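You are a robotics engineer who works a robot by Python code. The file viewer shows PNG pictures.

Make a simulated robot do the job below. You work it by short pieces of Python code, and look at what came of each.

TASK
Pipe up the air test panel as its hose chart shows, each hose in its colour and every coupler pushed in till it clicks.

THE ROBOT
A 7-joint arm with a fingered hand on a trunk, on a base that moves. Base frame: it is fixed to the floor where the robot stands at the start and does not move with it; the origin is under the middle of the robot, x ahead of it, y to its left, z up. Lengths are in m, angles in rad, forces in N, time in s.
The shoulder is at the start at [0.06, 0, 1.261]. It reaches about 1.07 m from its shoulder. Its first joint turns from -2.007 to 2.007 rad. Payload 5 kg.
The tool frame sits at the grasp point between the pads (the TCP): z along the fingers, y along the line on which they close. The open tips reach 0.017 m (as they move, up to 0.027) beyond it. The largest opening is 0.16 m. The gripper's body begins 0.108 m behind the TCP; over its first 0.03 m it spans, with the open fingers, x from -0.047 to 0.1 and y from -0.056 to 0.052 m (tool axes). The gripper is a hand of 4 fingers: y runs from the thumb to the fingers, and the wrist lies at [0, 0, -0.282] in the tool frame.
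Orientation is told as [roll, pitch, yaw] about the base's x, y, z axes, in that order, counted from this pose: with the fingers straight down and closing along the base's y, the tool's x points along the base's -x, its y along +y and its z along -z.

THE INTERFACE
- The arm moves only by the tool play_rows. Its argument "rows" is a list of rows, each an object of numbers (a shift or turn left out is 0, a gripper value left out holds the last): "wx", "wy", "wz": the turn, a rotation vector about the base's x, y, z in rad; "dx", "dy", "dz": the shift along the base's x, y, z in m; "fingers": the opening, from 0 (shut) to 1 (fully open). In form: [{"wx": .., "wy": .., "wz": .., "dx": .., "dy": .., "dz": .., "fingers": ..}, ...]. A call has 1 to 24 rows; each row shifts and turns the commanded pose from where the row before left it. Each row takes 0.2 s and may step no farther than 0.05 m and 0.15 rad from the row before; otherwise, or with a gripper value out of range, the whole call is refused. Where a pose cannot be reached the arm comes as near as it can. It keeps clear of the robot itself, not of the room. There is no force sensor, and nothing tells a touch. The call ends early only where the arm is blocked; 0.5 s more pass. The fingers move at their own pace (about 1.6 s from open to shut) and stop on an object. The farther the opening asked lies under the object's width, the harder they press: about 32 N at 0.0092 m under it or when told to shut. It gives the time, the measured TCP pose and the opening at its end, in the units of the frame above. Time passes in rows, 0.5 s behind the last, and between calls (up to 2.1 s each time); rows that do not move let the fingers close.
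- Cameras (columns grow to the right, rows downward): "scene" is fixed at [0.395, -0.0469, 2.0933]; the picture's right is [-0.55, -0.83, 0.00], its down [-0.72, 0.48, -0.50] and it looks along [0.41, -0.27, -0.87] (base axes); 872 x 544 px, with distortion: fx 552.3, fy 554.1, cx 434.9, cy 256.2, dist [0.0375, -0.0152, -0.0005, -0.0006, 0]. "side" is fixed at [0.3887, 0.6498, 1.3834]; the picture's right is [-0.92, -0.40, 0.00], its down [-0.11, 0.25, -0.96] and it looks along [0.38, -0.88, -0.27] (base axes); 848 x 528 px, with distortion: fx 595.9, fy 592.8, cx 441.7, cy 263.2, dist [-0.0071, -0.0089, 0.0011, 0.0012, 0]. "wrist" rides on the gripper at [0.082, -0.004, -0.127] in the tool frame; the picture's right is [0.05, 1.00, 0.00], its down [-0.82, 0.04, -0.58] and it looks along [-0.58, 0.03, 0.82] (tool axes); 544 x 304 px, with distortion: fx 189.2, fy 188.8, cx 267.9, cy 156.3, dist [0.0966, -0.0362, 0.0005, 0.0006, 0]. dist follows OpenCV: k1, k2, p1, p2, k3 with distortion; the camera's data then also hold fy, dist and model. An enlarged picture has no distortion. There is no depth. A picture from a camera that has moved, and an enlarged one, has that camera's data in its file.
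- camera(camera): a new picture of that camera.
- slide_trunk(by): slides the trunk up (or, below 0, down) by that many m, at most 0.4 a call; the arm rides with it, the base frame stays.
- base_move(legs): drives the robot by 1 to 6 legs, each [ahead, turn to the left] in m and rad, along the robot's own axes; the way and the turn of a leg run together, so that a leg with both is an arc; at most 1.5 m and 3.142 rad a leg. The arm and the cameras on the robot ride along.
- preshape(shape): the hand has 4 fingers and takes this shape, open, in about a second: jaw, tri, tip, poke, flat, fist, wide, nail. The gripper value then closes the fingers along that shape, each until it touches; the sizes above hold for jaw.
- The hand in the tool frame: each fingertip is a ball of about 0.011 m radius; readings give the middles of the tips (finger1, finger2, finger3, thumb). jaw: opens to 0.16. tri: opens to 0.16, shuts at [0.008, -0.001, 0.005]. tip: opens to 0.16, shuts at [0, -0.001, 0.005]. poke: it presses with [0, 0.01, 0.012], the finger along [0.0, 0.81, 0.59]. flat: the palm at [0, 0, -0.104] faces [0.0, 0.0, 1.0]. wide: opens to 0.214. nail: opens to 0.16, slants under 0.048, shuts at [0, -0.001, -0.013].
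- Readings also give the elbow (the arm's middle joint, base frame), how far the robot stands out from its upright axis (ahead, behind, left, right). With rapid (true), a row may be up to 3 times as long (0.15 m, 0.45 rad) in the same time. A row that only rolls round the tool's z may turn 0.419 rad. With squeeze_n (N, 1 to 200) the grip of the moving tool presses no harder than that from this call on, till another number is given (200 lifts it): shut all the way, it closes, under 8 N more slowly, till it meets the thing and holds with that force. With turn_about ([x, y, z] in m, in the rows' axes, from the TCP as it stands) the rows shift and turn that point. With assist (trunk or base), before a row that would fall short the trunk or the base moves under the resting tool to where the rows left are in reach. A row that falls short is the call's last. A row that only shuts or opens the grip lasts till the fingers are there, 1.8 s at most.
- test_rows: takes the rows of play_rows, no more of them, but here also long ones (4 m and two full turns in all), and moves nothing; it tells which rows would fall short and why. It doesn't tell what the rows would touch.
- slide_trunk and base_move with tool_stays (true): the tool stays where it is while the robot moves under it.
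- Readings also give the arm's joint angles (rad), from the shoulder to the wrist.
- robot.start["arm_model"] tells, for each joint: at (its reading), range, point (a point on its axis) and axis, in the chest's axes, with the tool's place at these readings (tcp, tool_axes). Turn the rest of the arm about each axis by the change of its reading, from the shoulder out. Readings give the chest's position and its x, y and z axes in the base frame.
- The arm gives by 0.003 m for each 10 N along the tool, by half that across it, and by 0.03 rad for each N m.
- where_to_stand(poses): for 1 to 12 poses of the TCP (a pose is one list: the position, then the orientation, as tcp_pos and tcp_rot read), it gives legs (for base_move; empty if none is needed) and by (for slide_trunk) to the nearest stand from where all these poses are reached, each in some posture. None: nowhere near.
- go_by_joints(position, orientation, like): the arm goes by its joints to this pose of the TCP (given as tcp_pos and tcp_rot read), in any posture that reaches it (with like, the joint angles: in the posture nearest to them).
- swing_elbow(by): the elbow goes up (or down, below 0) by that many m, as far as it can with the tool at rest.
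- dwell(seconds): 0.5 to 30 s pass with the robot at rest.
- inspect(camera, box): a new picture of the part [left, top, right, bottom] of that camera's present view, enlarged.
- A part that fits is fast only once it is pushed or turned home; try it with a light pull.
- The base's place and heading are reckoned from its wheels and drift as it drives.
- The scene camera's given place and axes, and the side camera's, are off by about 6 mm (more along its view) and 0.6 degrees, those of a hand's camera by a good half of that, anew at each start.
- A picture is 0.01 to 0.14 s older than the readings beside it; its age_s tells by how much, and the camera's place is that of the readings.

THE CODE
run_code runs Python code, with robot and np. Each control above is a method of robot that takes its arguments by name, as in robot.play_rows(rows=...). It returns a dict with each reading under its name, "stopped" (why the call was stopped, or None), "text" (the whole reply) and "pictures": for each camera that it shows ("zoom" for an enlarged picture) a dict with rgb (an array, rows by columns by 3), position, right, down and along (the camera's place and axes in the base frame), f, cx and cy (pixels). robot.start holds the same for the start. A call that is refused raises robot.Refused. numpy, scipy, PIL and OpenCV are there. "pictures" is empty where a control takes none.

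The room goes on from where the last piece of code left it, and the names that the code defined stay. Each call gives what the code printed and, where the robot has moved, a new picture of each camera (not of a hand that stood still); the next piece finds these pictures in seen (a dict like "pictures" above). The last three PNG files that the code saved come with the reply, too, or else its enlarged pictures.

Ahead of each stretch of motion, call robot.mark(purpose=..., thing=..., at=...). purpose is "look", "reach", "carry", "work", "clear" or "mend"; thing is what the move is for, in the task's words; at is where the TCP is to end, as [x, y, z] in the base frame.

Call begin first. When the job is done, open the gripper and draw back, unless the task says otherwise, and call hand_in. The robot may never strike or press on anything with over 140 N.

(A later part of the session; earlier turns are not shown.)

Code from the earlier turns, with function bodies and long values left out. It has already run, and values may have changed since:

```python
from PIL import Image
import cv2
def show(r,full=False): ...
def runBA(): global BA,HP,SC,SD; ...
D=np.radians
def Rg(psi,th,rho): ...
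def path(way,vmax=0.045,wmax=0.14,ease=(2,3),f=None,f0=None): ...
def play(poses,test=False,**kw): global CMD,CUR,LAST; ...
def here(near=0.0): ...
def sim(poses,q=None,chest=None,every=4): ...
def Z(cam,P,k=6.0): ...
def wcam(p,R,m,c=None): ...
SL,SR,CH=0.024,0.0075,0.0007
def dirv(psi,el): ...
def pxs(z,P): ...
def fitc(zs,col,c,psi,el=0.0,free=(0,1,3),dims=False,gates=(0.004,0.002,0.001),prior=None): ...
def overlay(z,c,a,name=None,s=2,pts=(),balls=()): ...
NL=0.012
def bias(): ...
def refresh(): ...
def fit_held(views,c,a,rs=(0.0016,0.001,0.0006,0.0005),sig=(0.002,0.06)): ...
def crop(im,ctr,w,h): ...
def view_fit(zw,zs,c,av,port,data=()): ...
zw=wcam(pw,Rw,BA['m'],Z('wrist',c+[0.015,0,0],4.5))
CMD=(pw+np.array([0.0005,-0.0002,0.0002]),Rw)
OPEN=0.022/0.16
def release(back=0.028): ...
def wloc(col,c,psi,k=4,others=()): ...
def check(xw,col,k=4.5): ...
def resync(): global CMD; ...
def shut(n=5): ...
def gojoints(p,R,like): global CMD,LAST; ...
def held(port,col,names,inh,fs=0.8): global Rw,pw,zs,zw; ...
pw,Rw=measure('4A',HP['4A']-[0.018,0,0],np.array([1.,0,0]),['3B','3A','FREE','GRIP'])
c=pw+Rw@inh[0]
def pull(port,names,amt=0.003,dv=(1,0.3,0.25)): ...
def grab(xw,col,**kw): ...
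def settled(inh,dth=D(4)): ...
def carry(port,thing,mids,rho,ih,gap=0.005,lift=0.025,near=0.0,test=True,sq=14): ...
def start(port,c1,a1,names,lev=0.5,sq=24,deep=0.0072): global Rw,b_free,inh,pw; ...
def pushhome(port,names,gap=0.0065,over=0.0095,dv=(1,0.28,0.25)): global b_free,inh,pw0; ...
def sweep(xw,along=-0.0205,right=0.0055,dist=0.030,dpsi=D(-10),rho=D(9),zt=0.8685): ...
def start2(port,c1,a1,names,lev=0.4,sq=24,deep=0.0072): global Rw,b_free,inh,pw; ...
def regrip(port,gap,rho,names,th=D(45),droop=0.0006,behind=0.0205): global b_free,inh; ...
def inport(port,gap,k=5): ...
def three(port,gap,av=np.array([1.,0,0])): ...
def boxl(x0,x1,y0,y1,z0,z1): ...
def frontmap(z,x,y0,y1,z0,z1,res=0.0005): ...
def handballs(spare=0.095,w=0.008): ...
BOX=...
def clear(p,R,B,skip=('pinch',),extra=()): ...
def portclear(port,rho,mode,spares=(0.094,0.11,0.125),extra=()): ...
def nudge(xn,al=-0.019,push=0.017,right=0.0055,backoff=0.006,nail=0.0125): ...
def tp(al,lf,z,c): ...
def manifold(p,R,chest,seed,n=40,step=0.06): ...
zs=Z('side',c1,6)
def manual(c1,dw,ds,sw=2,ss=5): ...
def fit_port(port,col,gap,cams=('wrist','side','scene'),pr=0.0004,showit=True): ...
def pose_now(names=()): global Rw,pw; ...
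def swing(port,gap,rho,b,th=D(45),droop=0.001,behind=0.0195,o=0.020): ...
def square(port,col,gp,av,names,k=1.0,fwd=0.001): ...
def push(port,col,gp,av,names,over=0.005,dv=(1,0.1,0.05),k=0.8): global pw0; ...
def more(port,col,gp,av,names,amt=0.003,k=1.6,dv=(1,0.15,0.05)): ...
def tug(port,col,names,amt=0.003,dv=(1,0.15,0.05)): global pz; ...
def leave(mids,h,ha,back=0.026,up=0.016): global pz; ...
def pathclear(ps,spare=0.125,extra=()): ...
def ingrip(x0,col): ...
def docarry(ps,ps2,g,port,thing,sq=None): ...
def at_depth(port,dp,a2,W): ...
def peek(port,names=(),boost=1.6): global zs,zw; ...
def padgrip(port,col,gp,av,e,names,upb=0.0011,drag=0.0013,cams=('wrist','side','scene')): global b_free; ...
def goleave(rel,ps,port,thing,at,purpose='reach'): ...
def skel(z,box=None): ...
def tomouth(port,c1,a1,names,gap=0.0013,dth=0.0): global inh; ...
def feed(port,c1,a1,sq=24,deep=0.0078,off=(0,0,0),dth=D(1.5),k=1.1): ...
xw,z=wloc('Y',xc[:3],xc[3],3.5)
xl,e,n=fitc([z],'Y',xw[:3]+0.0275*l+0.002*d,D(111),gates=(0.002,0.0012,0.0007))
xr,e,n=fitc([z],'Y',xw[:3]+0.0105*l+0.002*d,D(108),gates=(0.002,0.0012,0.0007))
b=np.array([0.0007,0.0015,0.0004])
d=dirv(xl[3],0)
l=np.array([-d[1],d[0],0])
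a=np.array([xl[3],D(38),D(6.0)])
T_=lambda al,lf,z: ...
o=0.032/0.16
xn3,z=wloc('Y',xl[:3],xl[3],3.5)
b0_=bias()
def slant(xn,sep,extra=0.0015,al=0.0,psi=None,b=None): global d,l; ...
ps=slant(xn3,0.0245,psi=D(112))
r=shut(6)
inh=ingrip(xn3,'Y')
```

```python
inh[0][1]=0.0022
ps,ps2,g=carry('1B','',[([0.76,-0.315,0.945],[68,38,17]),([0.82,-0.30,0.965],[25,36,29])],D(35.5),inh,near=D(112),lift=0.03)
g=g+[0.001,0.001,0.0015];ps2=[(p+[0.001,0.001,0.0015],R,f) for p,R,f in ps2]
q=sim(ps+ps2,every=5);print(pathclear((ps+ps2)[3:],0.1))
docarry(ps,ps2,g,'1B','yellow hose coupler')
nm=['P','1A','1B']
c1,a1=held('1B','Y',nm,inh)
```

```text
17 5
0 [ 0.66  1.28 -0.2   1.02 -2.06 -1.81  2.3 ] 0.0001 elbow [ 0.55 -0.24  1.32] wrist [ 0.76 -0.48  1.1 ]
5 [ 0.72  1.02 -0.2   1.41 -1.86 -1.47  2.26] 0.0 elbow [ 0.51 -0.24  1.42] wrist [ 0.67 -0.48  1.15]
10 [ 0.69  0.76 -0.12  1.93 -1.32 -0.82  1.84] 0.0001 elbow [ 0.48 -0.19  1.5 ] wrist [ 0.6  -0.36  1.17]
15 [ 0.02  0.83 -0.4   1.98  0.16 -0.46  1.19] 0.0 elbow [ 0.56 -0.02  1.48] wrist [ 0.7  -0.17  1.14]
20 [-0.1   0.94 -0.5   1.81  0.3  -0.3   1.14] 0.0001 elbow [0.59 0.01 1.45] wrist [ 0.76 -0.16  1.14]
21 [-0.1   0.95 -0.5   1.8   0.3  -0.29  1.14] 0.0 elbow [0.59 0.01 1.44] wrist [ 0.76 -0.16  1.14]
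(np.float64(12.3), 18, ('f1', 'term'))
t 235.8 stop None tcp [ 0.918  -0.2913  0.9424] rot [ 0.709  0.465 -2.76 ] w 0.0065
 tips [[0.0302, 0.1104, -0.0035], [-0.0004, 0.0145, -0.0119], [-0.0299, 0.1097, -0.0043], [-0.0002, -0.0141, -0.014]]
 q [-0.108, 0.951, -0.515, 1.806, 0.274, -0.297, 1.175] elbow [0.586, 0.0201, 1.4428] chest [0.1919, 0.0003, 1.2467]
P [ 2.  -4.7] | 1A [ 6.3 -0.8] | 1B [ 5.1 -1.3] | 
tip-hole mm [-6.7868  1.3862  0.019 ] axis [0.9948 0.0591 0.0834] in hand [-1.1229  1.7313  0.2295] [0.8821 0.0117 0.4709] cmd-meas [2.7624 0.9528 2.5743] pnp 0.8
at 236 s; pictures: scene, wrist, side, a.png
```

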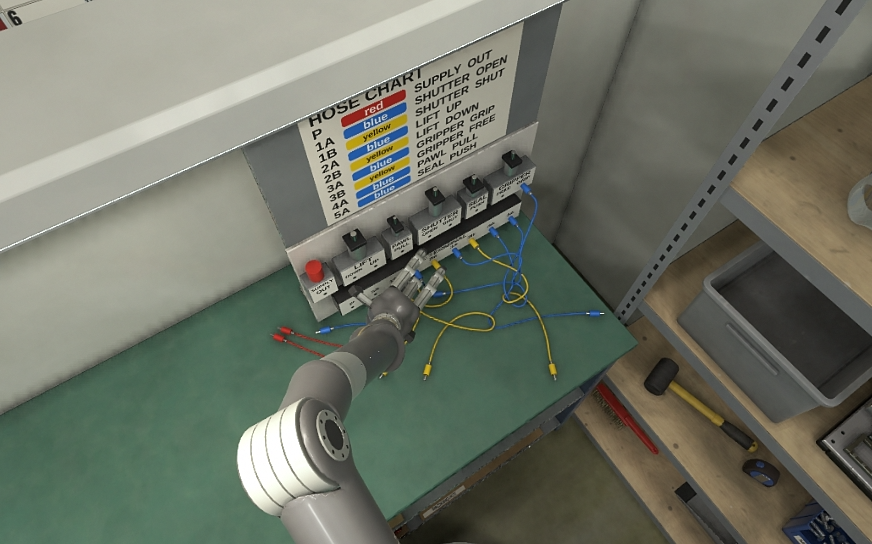

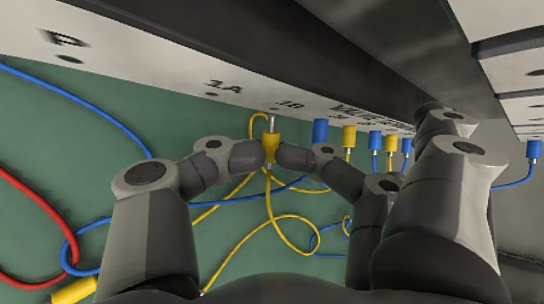

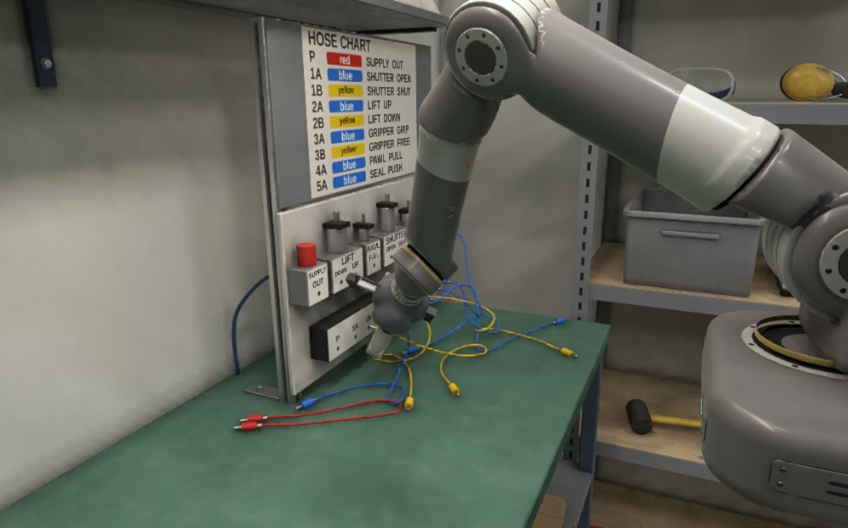

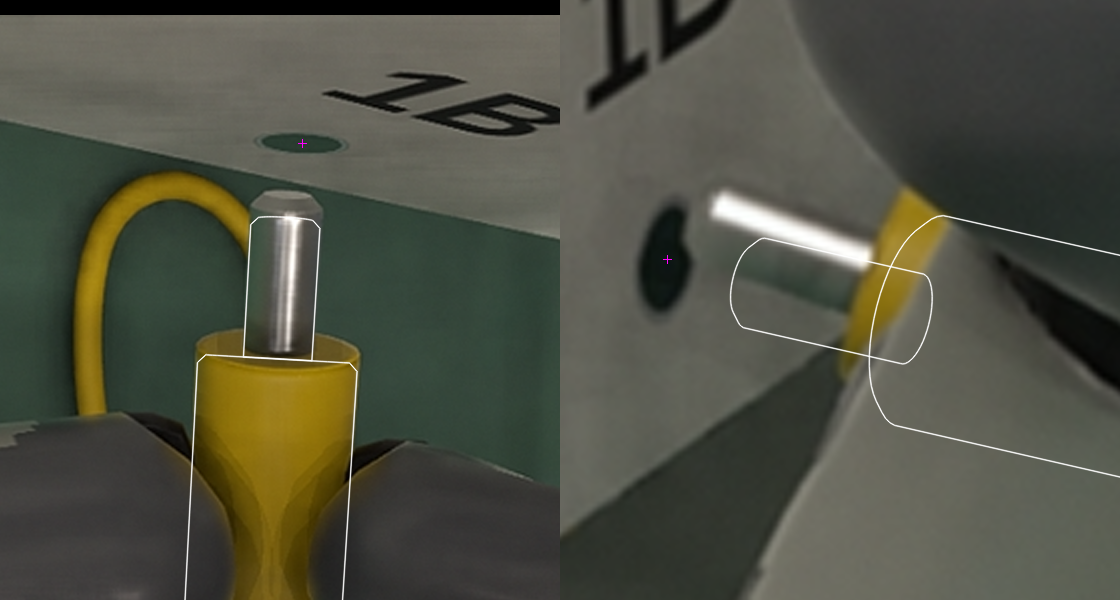

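```python
def refit(port,ths,c1,a1,dw=(0,0),ds=(0,0)):
    c2=manual(c1,dw,ds) if any(dw) or any(ds) else c1;out=[]
    for th in ths:
        av=Rw@np.array([np.cos(D(th)),0.01,np.sin(D(th))]);tip=c2+a1*0.016
        cc,aa,data=fit_held([(zw,0.25),(zs,0.8)],tip-av*0.016,av)
        ah=Rw.T@aa;print(th,(cc+aa*0.024-HP[port])*1000,aa,Rw.T@(cc-pw)*1000,np.degrees(np.arctan2(ah[2],ah[0])));out.append((cc,aa))
    view_fit(zw,zs,*out[len(out)//2],port);return out
o_=refit('1B',(10,13,16),c1,a1,(0,-12),(-25,-48))
for th in(14,18,22,26,30):
    print(th,' '.join('%d:%.0f%s'%(r,(c:=clear(HP['1B']-[0.0215,0,0],Rg(0,D(th),D(r)),handballs(0.096),extra=('2A',)))[0]*1000,c[1]) for r in(35,40,50,54,57,60,63,66,70)))
```

```text
shift mm [0.5317 2.7391 4.1308] resid px [ 4.7897  4.9078 -4.341   2.5408]
10 [-5.9116  4.6105  4.1704] [0.9625 0.1627 0.217 ] [0.915  1.7016 0.1567] 18.2340516590405
13 [-5.8949  4.5624  4.1048] [0.9638 0.1606 0.2131] [0.9183 1.7146 0.1284] 18.498669619259495
16 [-5.9116  4.5853  4.1362] [0.9626 0.1628 0.2164] [0.8949 1.7112 0.1806] 18.262426304511163
14 35:-26cam 40:-23cam 50:-6cam 54:-6cam 57:-6cam 60:-6cam 63:-6cam 66:-6cam 70:-6cam
18 35:-34cam 40:-26cam 50:-4cam 54:-1f1 57:-1f1 60:-1f1 63:-0f1 66:-0cam 70:-2cam
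22 35:-23cam 40:-23cam 50:-7cam 54:1f1 57:1f1 60:0f1 63:-0f1 66:-0f1 70:-2nail1
26 35:-12cam 40:-12cam 50:-8cam 54:1cam 57:1f1 60:0f1 63:-0f1 66:-1f1 70:-3nail1
30 35:-1cam 40:-1cam 50:0cam 54:3f1 57:2f1 60:0f1 63:-1f1 66:-1f1 70:-3nail1
at 236 s; pictures: a.png
```

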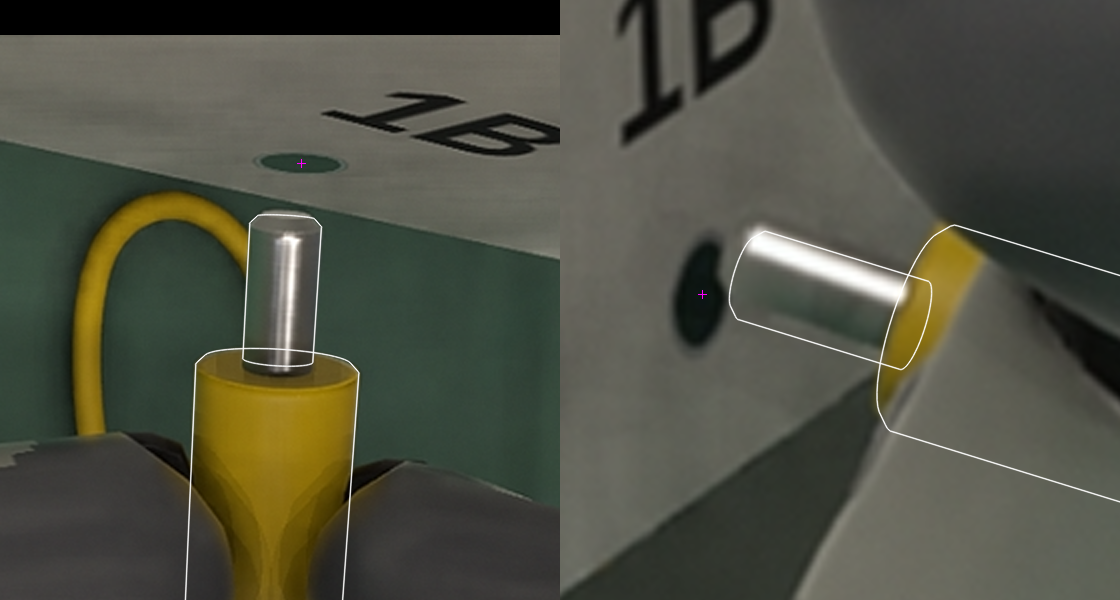

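```python
def tomouth(port,c1,a1,names,gap=0.0013,dth=0.0):
    global inh
    inh=(Rw.T@(c1-pw),Rw.T@a1);b=CMD[0]-pw;tip=c1+a1*0.024
    R_=Rg(*(here()[1]+[0,dth,0]));W=R_@CMD[1].T;a2=W@a1
    P=HP[port]+[0.001,0,0]+a2*(-gap-0.001)+W@(pw-tip)+b
    print('clear',clear(P-b,R_,handballs(0.105)))
    robot.mark(purpose='work',thing='hose coupler into port '+port,at=(P+[0.008,0,0]).tolist())
    r=play([(CMD[0]*0.35+P*0.65-[0.001,0,0],R_,None),(P,R_,None)]);show(r);print(np.degrees(here()[1]))
    return peek(port,names)
cc,aa=o_[1];av=Rw@np.array([np.cos(D(16.5)),0.008,np.sin(D(16.5))]);av/=np.linalg.norm(av);c1=cc+aa*0.018-av*0.018;a1=av
nm=['P','1A']
c1,a1=tomouth('1B',c1,a1,nm,gap=0.0016,dth=D(-2.5))
```

```text
clear (np.float64(0.00750593888430824), 'cam', 'lift')
t 236.6 stop None tcp [ 0.9232 -0.2958  0.9396] rot [ 0.697  0.436 -2.794] w 0.0065
 tips [[0.0302, 0.1104, -0.0035], [-0.0004, 0.0145, -0.0119], [-0.0299, 0.1097, -0.0043], [-0.0002, -0.0141, -0.014]]
 q [-0.131, 0.977, -0.548, 1.759, 0.283, -0.211, 1.154] elbow [0.5909, 0.0236, 1.4339] chest [0.1919, 0.0004, 1.2467]
[ 0.8445 30.9983 35.4971]
P [  2.9 -10.6] | 1A [ 4.9 -4.6] | 
cmd-meas [2.4357 1.2437 2.2375]
tip-hole mm [-1.2027 -0.7159 -0.1209] axis [0.9655 0.1518 0.2116]
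at 237 s; pictures: scene, wrist, side, a.png
```

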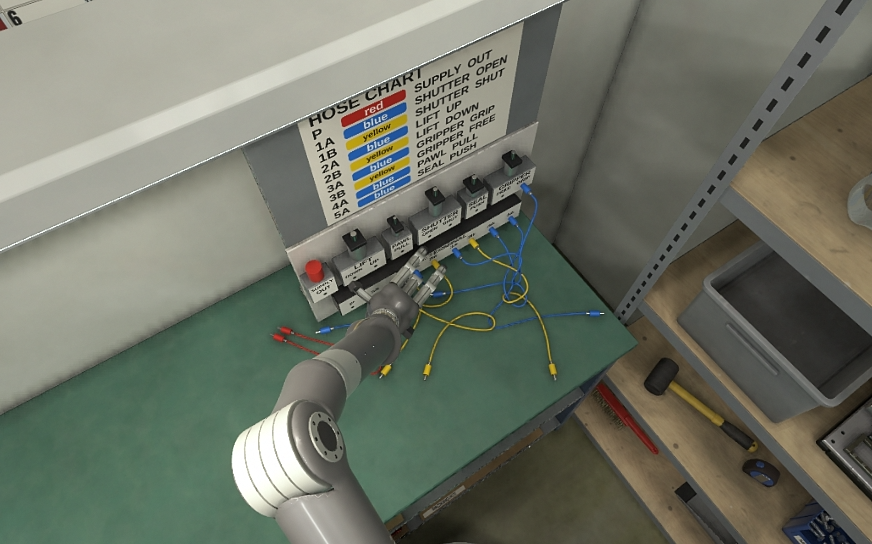

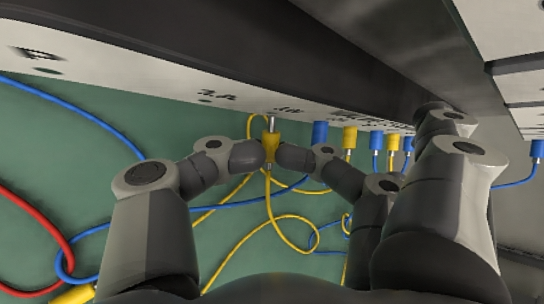

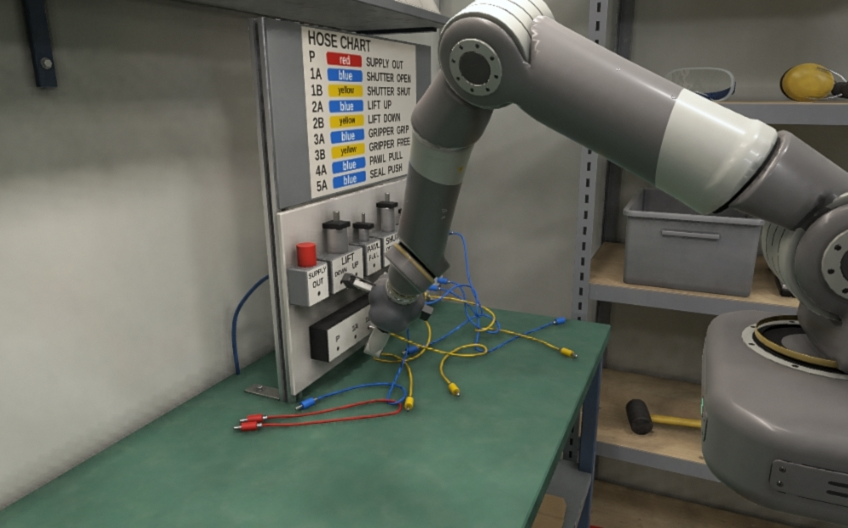

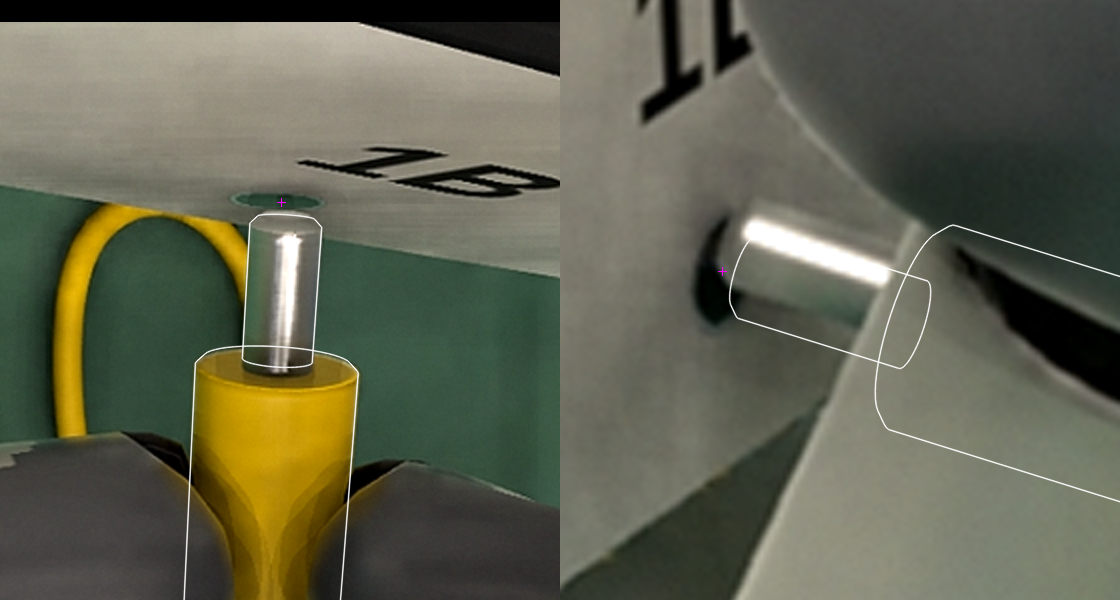

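```python
print(np.degrees(here()[1]),CMD[0],pw)
c1=manual(c1,(4,1),(-10,-24))
inh=(Rw.T@(c1-pw),Rw.T@a1)
c1,a1=peek('1B',nm)
print(Rw.T@a1, np.degrees(np.arcsin(a1[2])))
```

```text
[ 0.8445 30.9983 35.4971] [ 0.9249 -0.2951  0.9405] [ 0.9225 -0.2964  0.9382]
shift mm [-0.0423  1.273   2.1845] resid px [-0.1479 -0.1426  0.1288 -0.0815]
P [  2.9 -10.6] | 1A [ 4.9 -4.6] | 
cmd-meas [2.4374 1.2456 2.2291]
tip-hole mm [-1.2467  0.5552  2.0721] axis [0.9655 0.1518 0.2116]
[0.9588 0.008  0.284 ] 12.213522780167466
at 237 s; pictures: a.png
```

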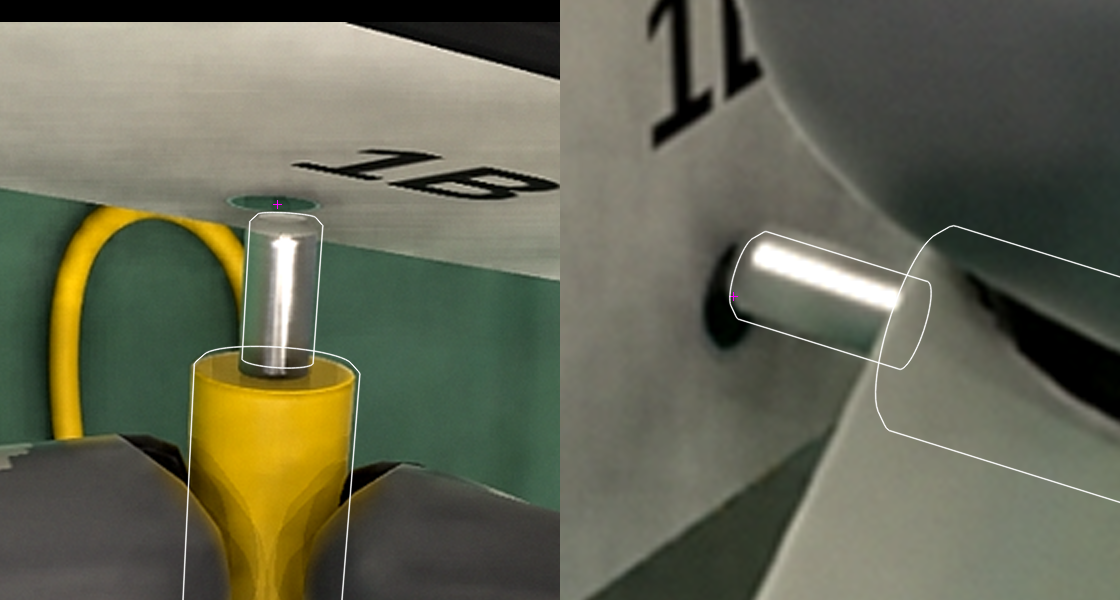

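```python
print(Rw.T@(c1-pw)*1000,(c1+a1*0.024-pw)@a1)
c1=c1+np.array([-0.0004,0,0]);inh=(Rw.T@(c1-pw),Rw.T@a1)
tip=c1+a1*0.024
t0=HP['1B']+[0.001,0,0]-a1*0.0013
robot.mark(purpose='work',thing='yellow hose coupler into port 1B',at=(CMD[0]+[0.009,0.002,0.002]).tolist())
dv=t0-tip;print(dv*1000)
r=play([(CMD[0]+dv*[0.3,1,1],CMD[1],None),(CMD[0]+dv,CMD[1],None)]);show(r)
c1,a1=peek('1B',nm)
```

```text
[ 2.0109  1.8876 -1.4401] 0.02553412435973913
[ 1.3915 -0.7526 -2.3471]
t 237.3 stop None tcp [ 0.9248 -0.2967  0.9361] rot [ 0.697  0.436 -2.794] w 0.0065
 tips [[0.0302, 0.1104, -0.0035], [-0.0004, 0.0145, -0.0119], [-0.0299, 0.1097, -0.0043], [-0.0002, -0.0141, -0.014]]
 q [-0.126, 0.986, -0.546, 1.751, 0.283, -0.209, 1.154] elbow [0.5923, 0.0259, 1.4287] chest [0.192, 0.0003, 1.2467]
P [  1.3 -19.9] | 1A [ -2.2 -12. ] | 
cmd-meas [2.0623 1.3495 2.1772]
tip-hole mm [ 0.1149 -0.3034 -0.2074] axis [0.9653 0.1519 0.2122]
at 237 s; pictures: scene, wrist, side, a.png
```

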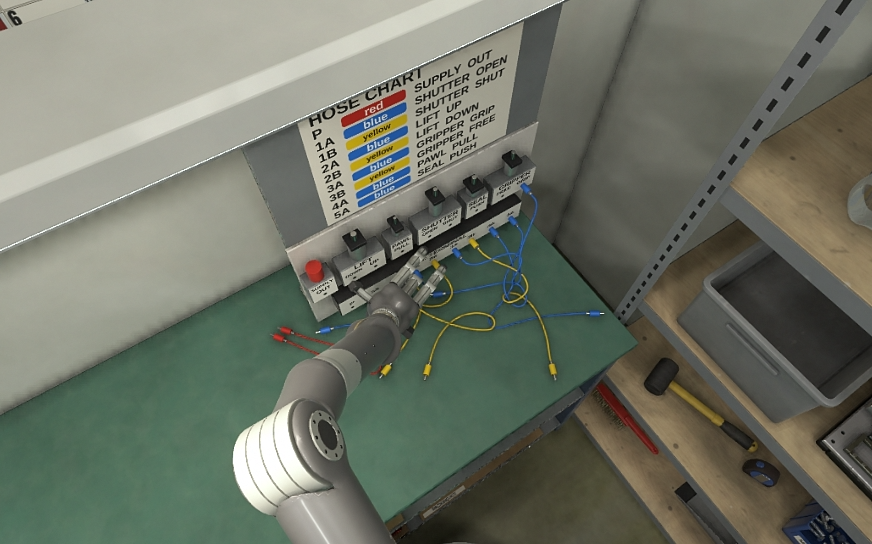

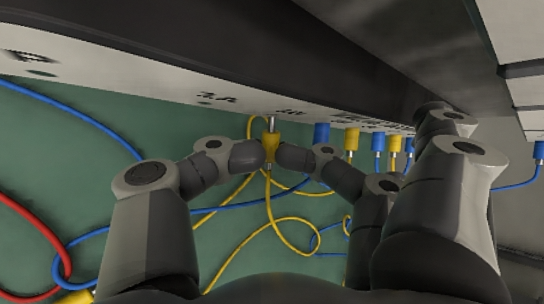

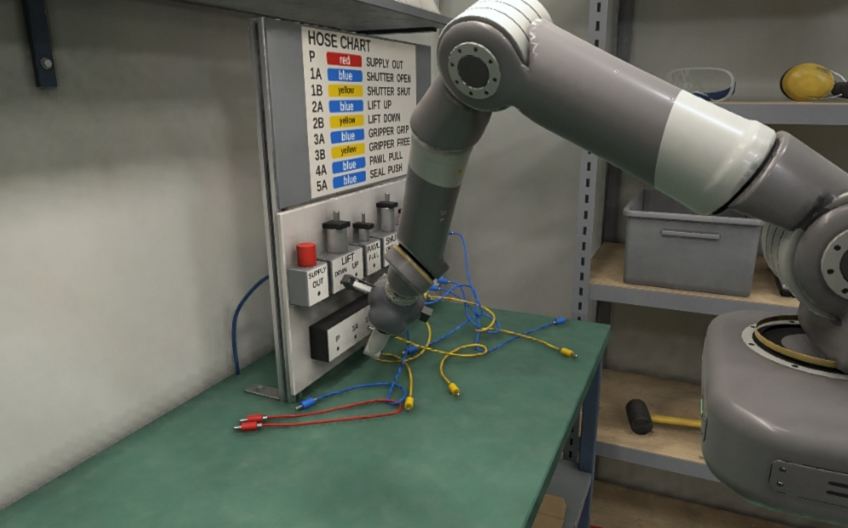

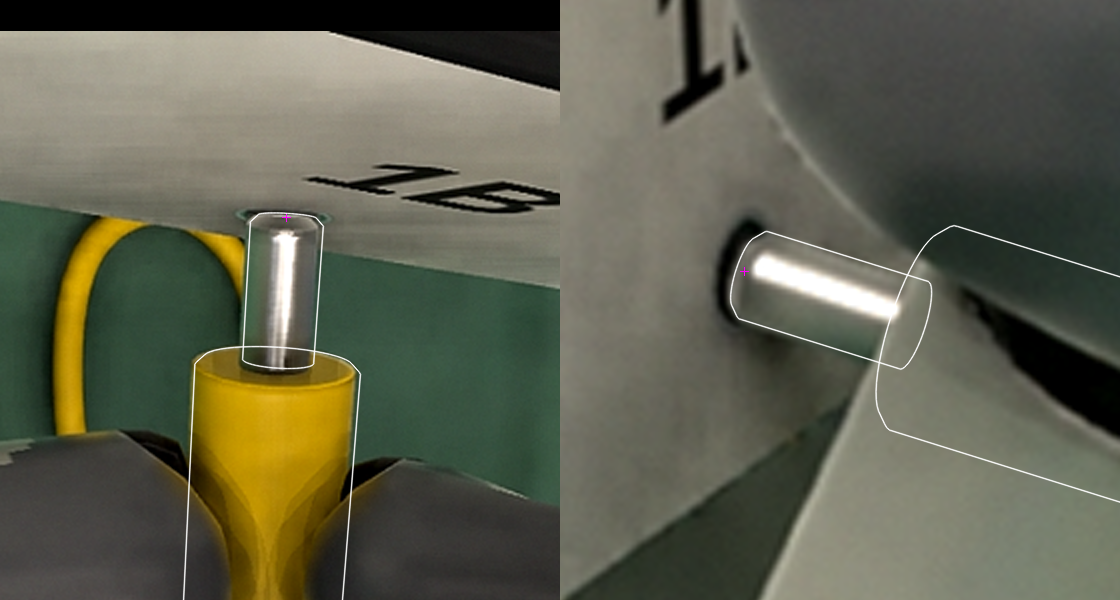

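```python
p0,a0=here();R0c=CMD[1]
arm=(c1+a1*0.024-pw)@a1
p1=p0+np.array([0.0024,0.0004,0.0005])
side=1.0*a1*(arm-0.001);side[0]=0
Ra=Rg(*(a0+[0,D(2.2),0]));Rb=Rg(*(a0+[0,D(4.5),0]))
p2=p1+side*0.5+[0.0002,0,0];p3=p1+side+[0.0006,0,0]
b=CMD[0]-pw
for P,Q in((p1,R0c),(p2,Ra),(p3,Rb),(p3+[0.0055,0,0],Rb)): print(clear(P-b,Q,handballs(0.11)))
r=play([(p1,R0c,None),(p1,R0c,None),(p2,Ra,None),(p3,Rb,None)]);show(r)
pose_now(nm);gp,av,e=fit_port('1B','yellow',0.011,cams=('wrist','side'))
```

```text
(np.float64(0.0030143839126502547), 'cam', 'lift')
(np.float64(0.009026520960588825), 'cam', 'lift')
(np.float64(0.007788720434933198), 'f1', 'pawl')
(np.float64(0.00505456524098956), 'f1', 'pawl')
t 238.5 stop None tcp [ 0.928  -0.2928  0.9419] rot [ 0.715  0.495 -2.736] w 0.0067
 tips [[0.0302, 0.1104, -0.0035], [-0.0006, 0.0156, -0.0115], [-0.0299, 0.1097, -0.0043], [-0.0002, -0.0141, -0.014]]
 q [-0.068, 0.951, -0.476, 1.792, 0.262, -0.333, 1.178] elbow [0.5866, 0.0055, 1.44] chest [0.1917, 0.0001, 1.2467]
P [ 2.3 -9.3] | 1A [ 8.  -3.8] | 
cmd-meas [1.3655 1.0582 2.279 ]
Traceback (most recent call last):
  File "code174", line 10, in <module>
    pose_now(nm);gp,av,e=fit_port('1B','yellow',0.011,cams=('wrist','side'))
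                         ~~~~~~~~^^^^^^^^^^^^^^^^^^^^^^^^^^^^^^^^^^^^^^^^^^^
  File "code126", line 5, in fit_port
    E=[edges(z,col) for z in V];sc=[((c-z['position'])@z['along'])/z['f'] for z in V]
       ~~~~~^^^^^^^
  File "code24", line 26, in edges
    s=cv2.resize(cscore(z['rgb'],col),None,fx=3,fy=3,interpolation=cv2.INTER_CUBIC)
                 ~~~~~~^^^^^^^^^^^^^^
  File "code24", line 22, in cscore
    s={'B':(b-np.maximum(r,g*0.85))/(b+25),'Y':(np.minimum(r,g*1.15)-b)/(r+25)-0.1,'R':(r-np.maximum(g,b))/(r+25)}[col]
      ~~~~~~~~~~~~~~~~~~~~~~~~~~~~~~~~~~~~~~~~~~~~~~~~~~~~~~~~~~~~~~~~~~~~~~~~~~~~~~~~~~~~~~~~~~~~~~~~~~~~~~~~~~~~^^^^^
KeyError: 'yellow'
at 239 s; pictures: scene, wrist, side, 1134_zoom.png, 1135_zoom.png, 1136_zoom.png
```

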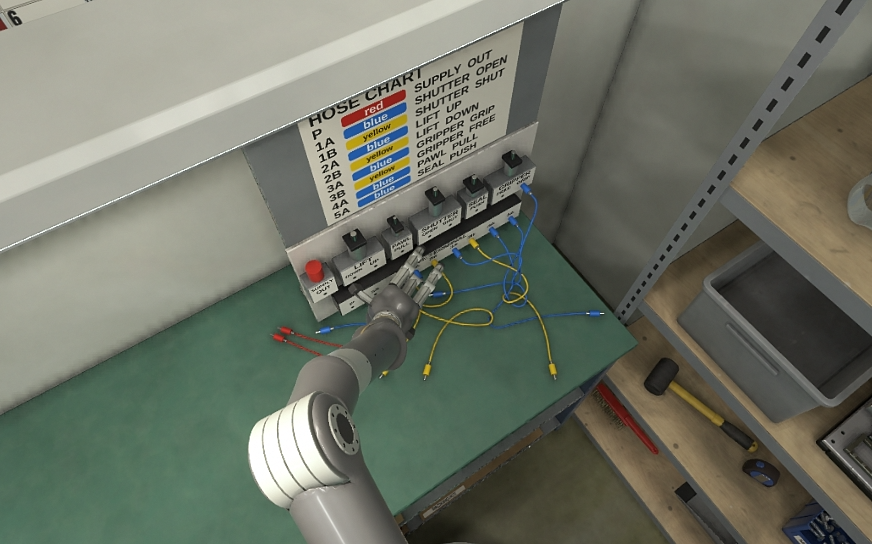

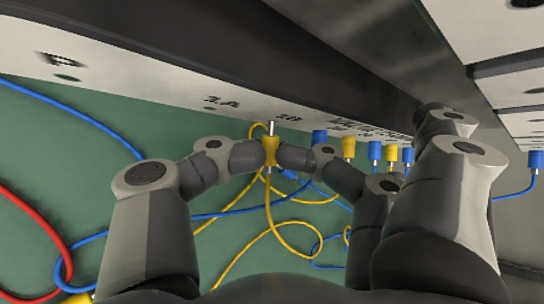

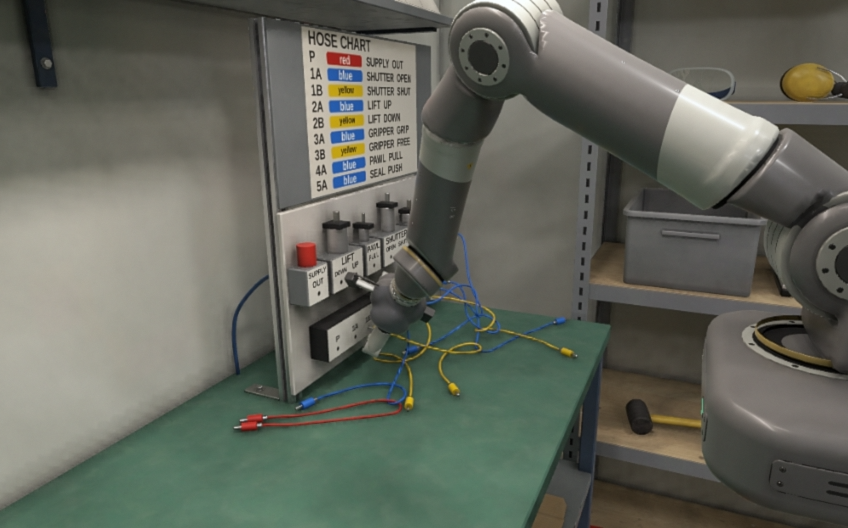

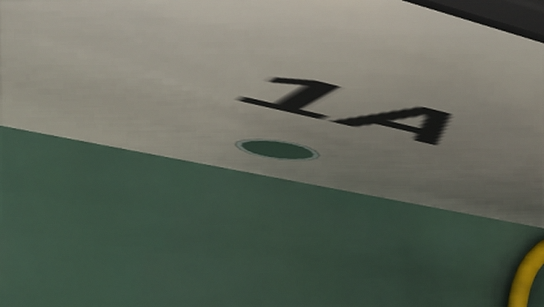

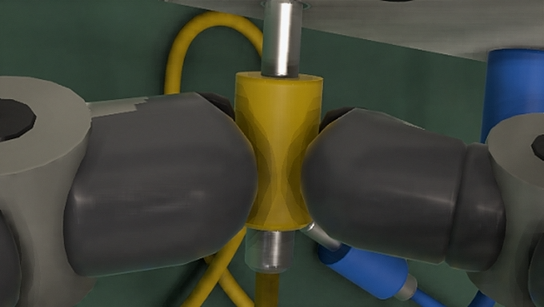

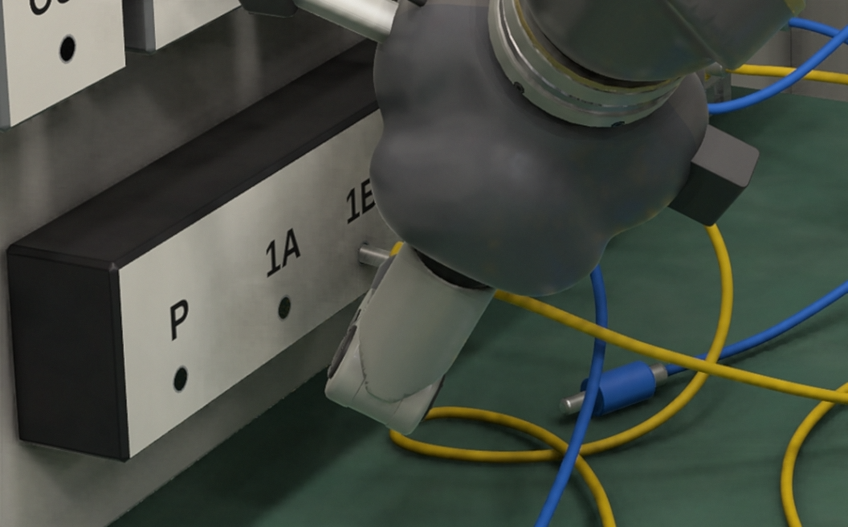

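```python
gp,av,e=fit_port('1B','Y',0.011,cams=('wrist','side'))
print(SL,NL)
```

```text
gap 46.5 yaw -52.5 pitch -42.8 | pinch-axis up -10.6 y 0.3 | pinch-hole [-27.7343   5.7434   5.996 ] nuis [-0.4586 -0.4137  0.      0.    ] [112, 0]
0.024 0.012
at 239 s; pictures: a.png
```

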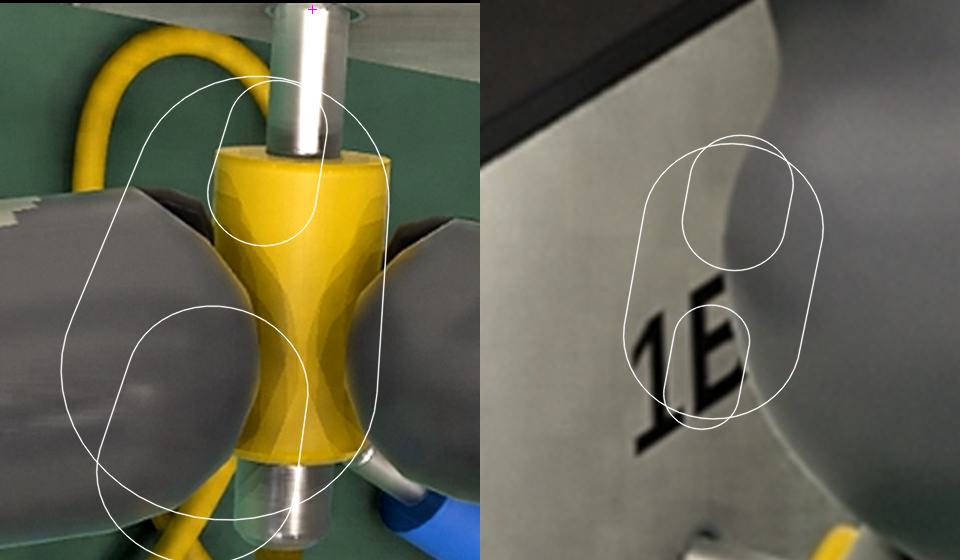

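```python
def look(port,depth,a=(1,0,0),boost=1.6,cam2='side'):
    global zw,zs
    a=np.array(a,float);a/=np.linalg.norm(a);c=HP[port]+a*(depth-0.024)
    zw=wcam(pw,Rw,BA['m'],Z('wrist',c+[0.008,0,0],4.0));zs=Z(cam2,c+[0.02,0,0],6)
    for z in(zw,zs): z['rgb']=np.clip((z['rgb'].astype(float)-15)*boost,0,255).astype(np.uint8)
    ims=[]
    for z,s in ((zw,2),(zs,5)):
        im=overlay(z,c,a,None,s,pts=[HP[port]])
        ims.append(crop(im,pxs(z,c+a*(0.006 if s==2 else 0.017))[0]*s,560,600))
    Image.fromarray(np.hstack(ims)).save('a.png')
    print('in hand',Rw.T@(c-pw)*1000)
look('1B',0.0032)
```

```text
in hand [ 0.3745  2.0643 -2.0404]
at 239 s; pictures: a.png
```

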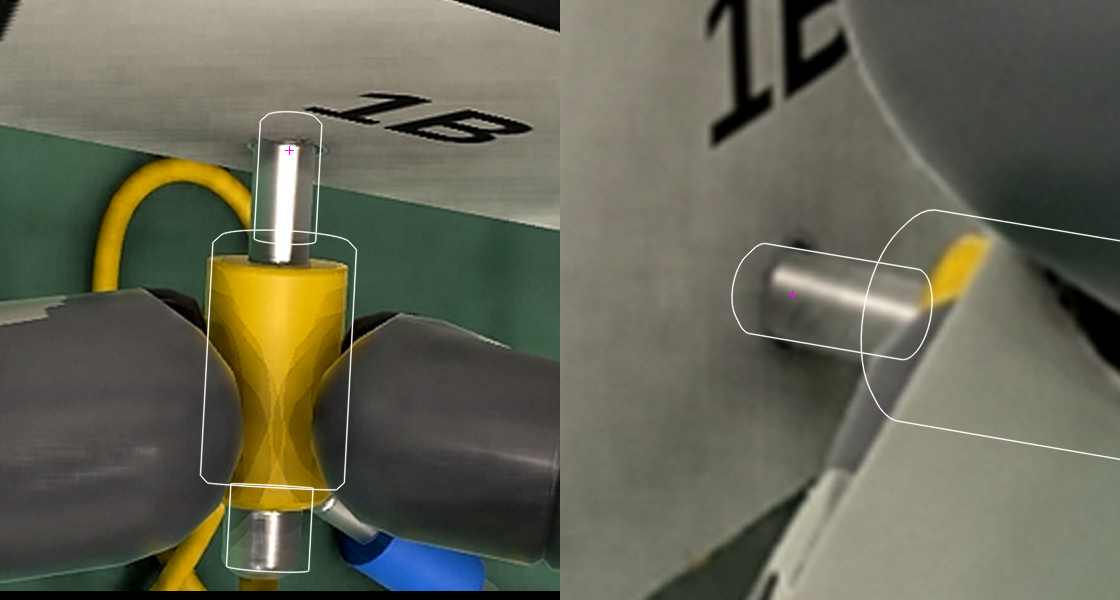

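```python
aa=np.array([1,0.04,0.06]);aa/=np.linalg.norm(aa)
c=HP['1B']+aa*(0.0012-0.024)
zw=wcam(pw,Rw,BA['m'],Z('wrist',c+[0.015,0,0],4.5));zs=Z('side',c+[0.02,0,0],6)
c2,a2,data=fit_held([(zw,0.25),(zs,0.8)],c,aa)
print((c2+a2*0.024-HP['1B'])*1000,a2,Rw.T@(c2-pw)*1000)
look('1B',0.0012,aa)
```

```text
[0.352  0.7226 0.1916] [0.9902 0.0795 0.115 ] [-3.3683  1.5191 -1.3205]
in hand [-2.1587  1.9956 -1.8537]
at 239 s; pictures: a.png
```

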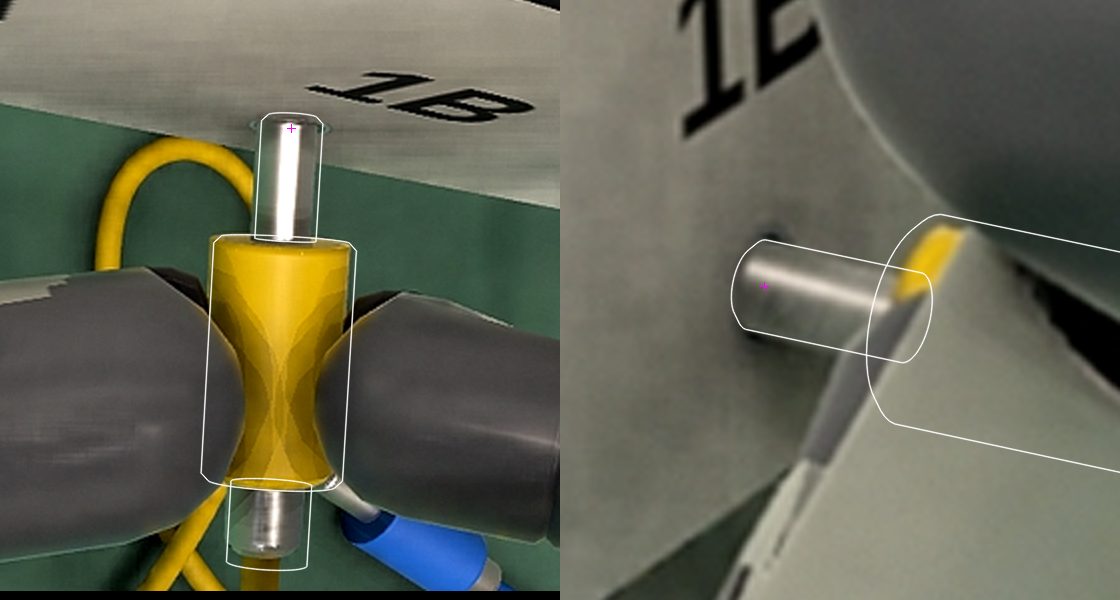

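```python
p0,a0=here();Rb=CMD[1];b=CMD[0]-pw
p1=p0+[0.0004,0.0017,0.0025];p2=p1+[0.003,0,0]
for P in(p1,p2,p1+[0.007,0,0]): print(clear(P-b,Rb,handballs(0.11)))
r=play([(p1,Rb,None),(p1,Rb,None)])
r=play([(p1,Rb,None),(p1+[0.0012,0,0],Rb,None),(p2,Rb,None)],squeeze_n=24);show(r)
pose_now(nm);look('1B',0.004)
```

```text
(np.float64(0.005212390459086403), 'f1', 'pawl')
(np.float64(0.003534852641931577), 'f1', 'pawl')
(np.float64(0.0015858518760132143), 'f1', 'pawl')
t 240.1 stop None tcp [ 0.9312 -0.2917  0.9444] rot [ 0.712  0.495 -2.737] w 0.0059
 tips [[0.0302, 0.0978, 0.0046], [0.0003, 0.0147, -0.0126], [-0.03, 0.0957, 0.0033], [-0.0005, -0.0134, -0.0127]]
 q [-0.07, 0.948, -0.476, 1.787, 0.26, -0.325, 1.175] elbow [0.5865, 0.0053, 1.4444] chest [0.1917, 0.0004, 1.2467]
P [  1.8 -23.8] | 1A [  0.7 -15.9] | 
cmd-meas [3.387  1.7119 2.4777]
in hand [-1.5458  1.5844 -0.3706]
at 240 s; pictures: scene, wrist, side, a.png
```

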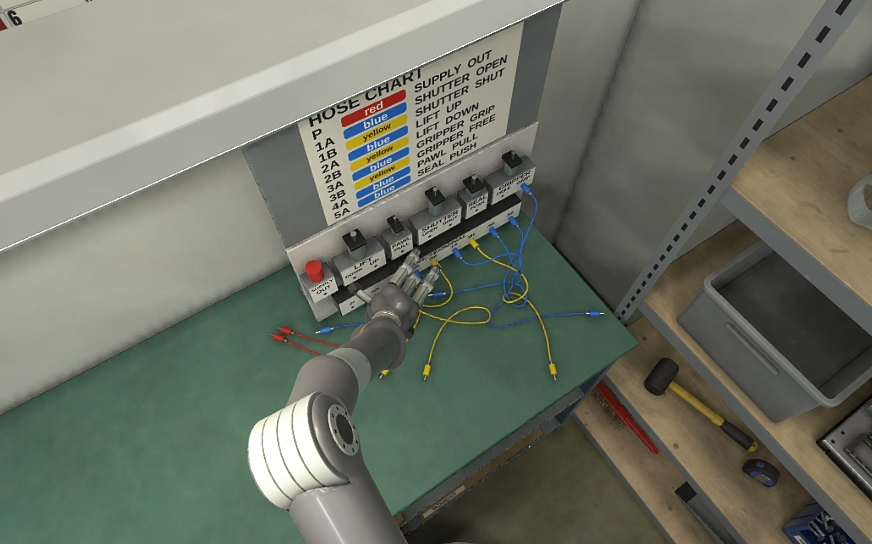

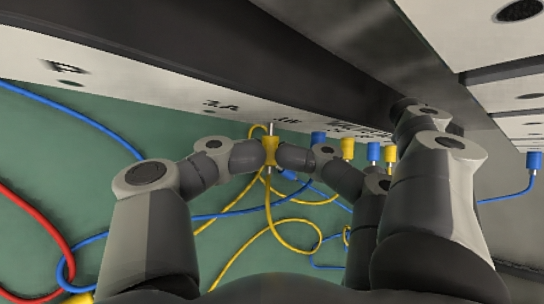

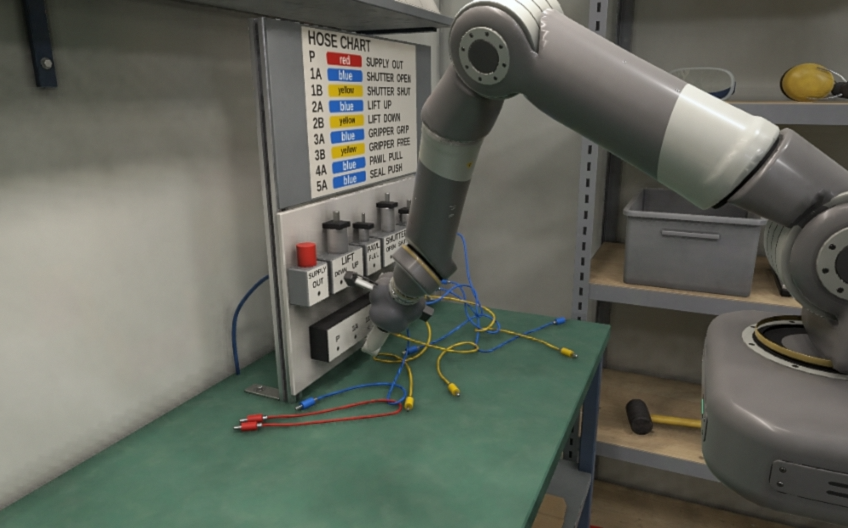

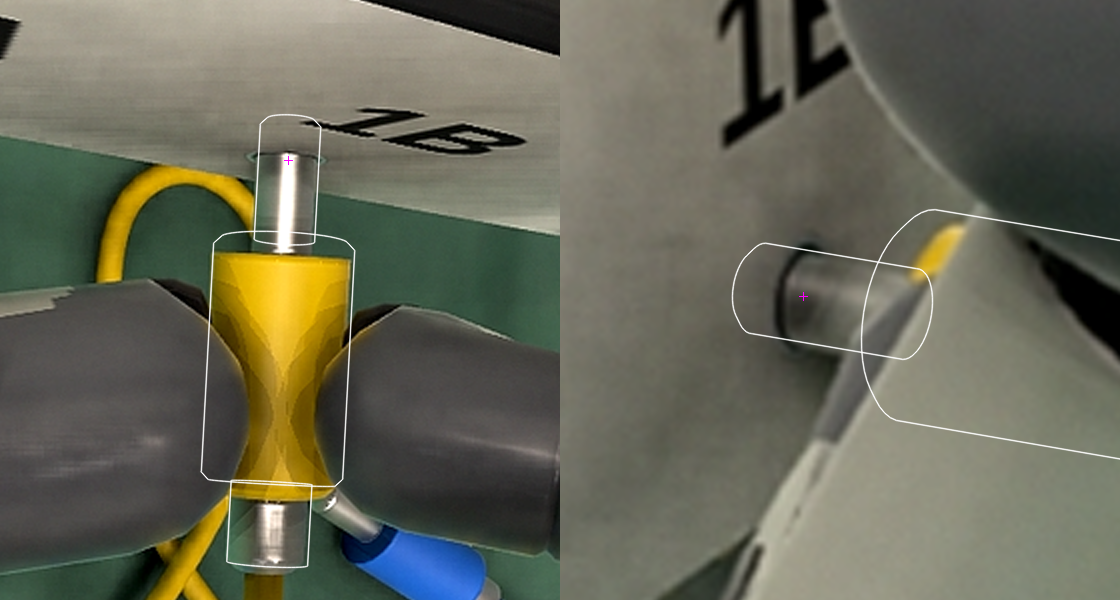

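```python
p0,a0=here();b=np.array([0.0024,0.0015,0.0023])
for dth in(0,2,4):
  for drho in(0,-2):
    R_=Rg(*(a0+D(np.array([0,dth,drho]))));P=p0+[0.0055,0.0012,0.0018]-b
    B=handballs(0.097)
    print(dth,drho,clear(P,R_,B),clear(P,R_,[x for x in B if x[0] in('f3','nail3')],extra=('2A','2B','3A')))
print(HP['1B'],HP['2A'],HP['2B'],BOX)
```

```text
0 0 (np.float64(0.0050524184947366765), 'f1', 'pawl') (np.float64(0.022575175748154583), 'f3', 'term')
0 -2 (np.float64(0.0061113349812465505), 'f1', 'pawl') (np.float64(0.022555199674544654), 'f3', 'term')
2 0 (np.float64(0.006133759013686327), 'f1', 'pawl') (np.float64(0.021872436206156184), 'f3', 'term')
2 -2 (np.float64(0.007137085102972866), 'f1', 'pawl') (np.float64(0.02185279406677397), 'f3', 'term')
4 0 (np.float64(0.00722230642991376), 'f1', 'pawl') (np.float64(0.021142849309021647), 'f3', 'term')
4 -2 (np.float64(0.008294236611562535), 'f1', 'pawl') (np.float64(0.021123530600419146), 'f3', 'term')
[ 0.9479 -0.2935  0.9442] [ 0.9479 -0.3534  0.9442] [ 0.948  -0.4033  0.9442] {'term': (0.948, 0.99, -0.661, -0.157, 0.929, 0.992), 'board': (0.9875, 1.03, -0.7, -0.1, 0.86, 1.6), 'bench': (0.535, 1.18, -0.711, 1.1, 0.8, 0.8605), 'sup': (0.948, 0.99, -0.166, -0.107, 1.05, 1.113), 'lift': (0.948, 0.99, -0.286, -0.177, 1.05, 1.113), 'pawl': (0.948, 0.99, -0.352, -0.296, 1.05, 1.113), 'shut': (0.948, 0.99, -0.477, -0.364, 1.05, 1.113), 'seal': (0.948, 0.99, -0.549, -0.491, 1.05, 1.113), 'grip': (0.948, 0.99, -0.681, -0.563, 1.05, 1.113), 'clcap': (0.95, 0.986, -0.24880000000000002, -0.2132, 1.1580000000000001, 1.167), 'cpcap': (0.95, 0.986, -0.334, -0.312, 1.137, 1.146), 'cshcap': (0.95, 0.986, -0.434, -0.40599999999999997, 1.163, 1.172), 'csecap': (0.95, 0.986, -0.5345, -0.5035000000000001, 1.133, 1.142), 'cgcap': (0.95, 0.986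, -0.6365, -0.6055, 1.1480000000000001, 1.157), 'wall': (1.18, 1.3, -1, 1.5, 0, 2)}
at 240 s; pictures: none, as the robot has not moved
```

```python
p0,a0=here();Rb=CMD[1]
p1=p0+[0.0006,0.0012,0.0018]
r=play([(p1,Rb,None),(p1+[0.0022,0,0],Rb,None),(p1+[0.0046,0.0001,0.0001],Rb,None)]);show(r)
pose_now(nm);look('1B',0.007)
```

```text
t 241.2 stop None tcp [ 0.9374 -0.2908  0.9468] rot [ 0.712  0.495 -2.737] w 0.0
 tips [[0.0299, 0.1113, -0.0039], [-0.0002, 0.0091, -0.0132], [-0.0303, 0.1091, -0.0023], [-0.0005, -0.0096, -0.0146]]
 q [-0.075, 0.953, -0.482, 1.77, 0.262, -0.305, 1.169] elbow [0.5892, 0.0094, 1.4417] chest [0.1919, 0.0005, 1.2467]
P [  1.  -17.2] | 1A [  2.6 -11.4] | 
cmd-meas [2.1078 2.0104 1.8894]
in hand [-5.8885  0.9351 -0.2879]
at 242 s; pictures: scene, wrist, side, a.png
```

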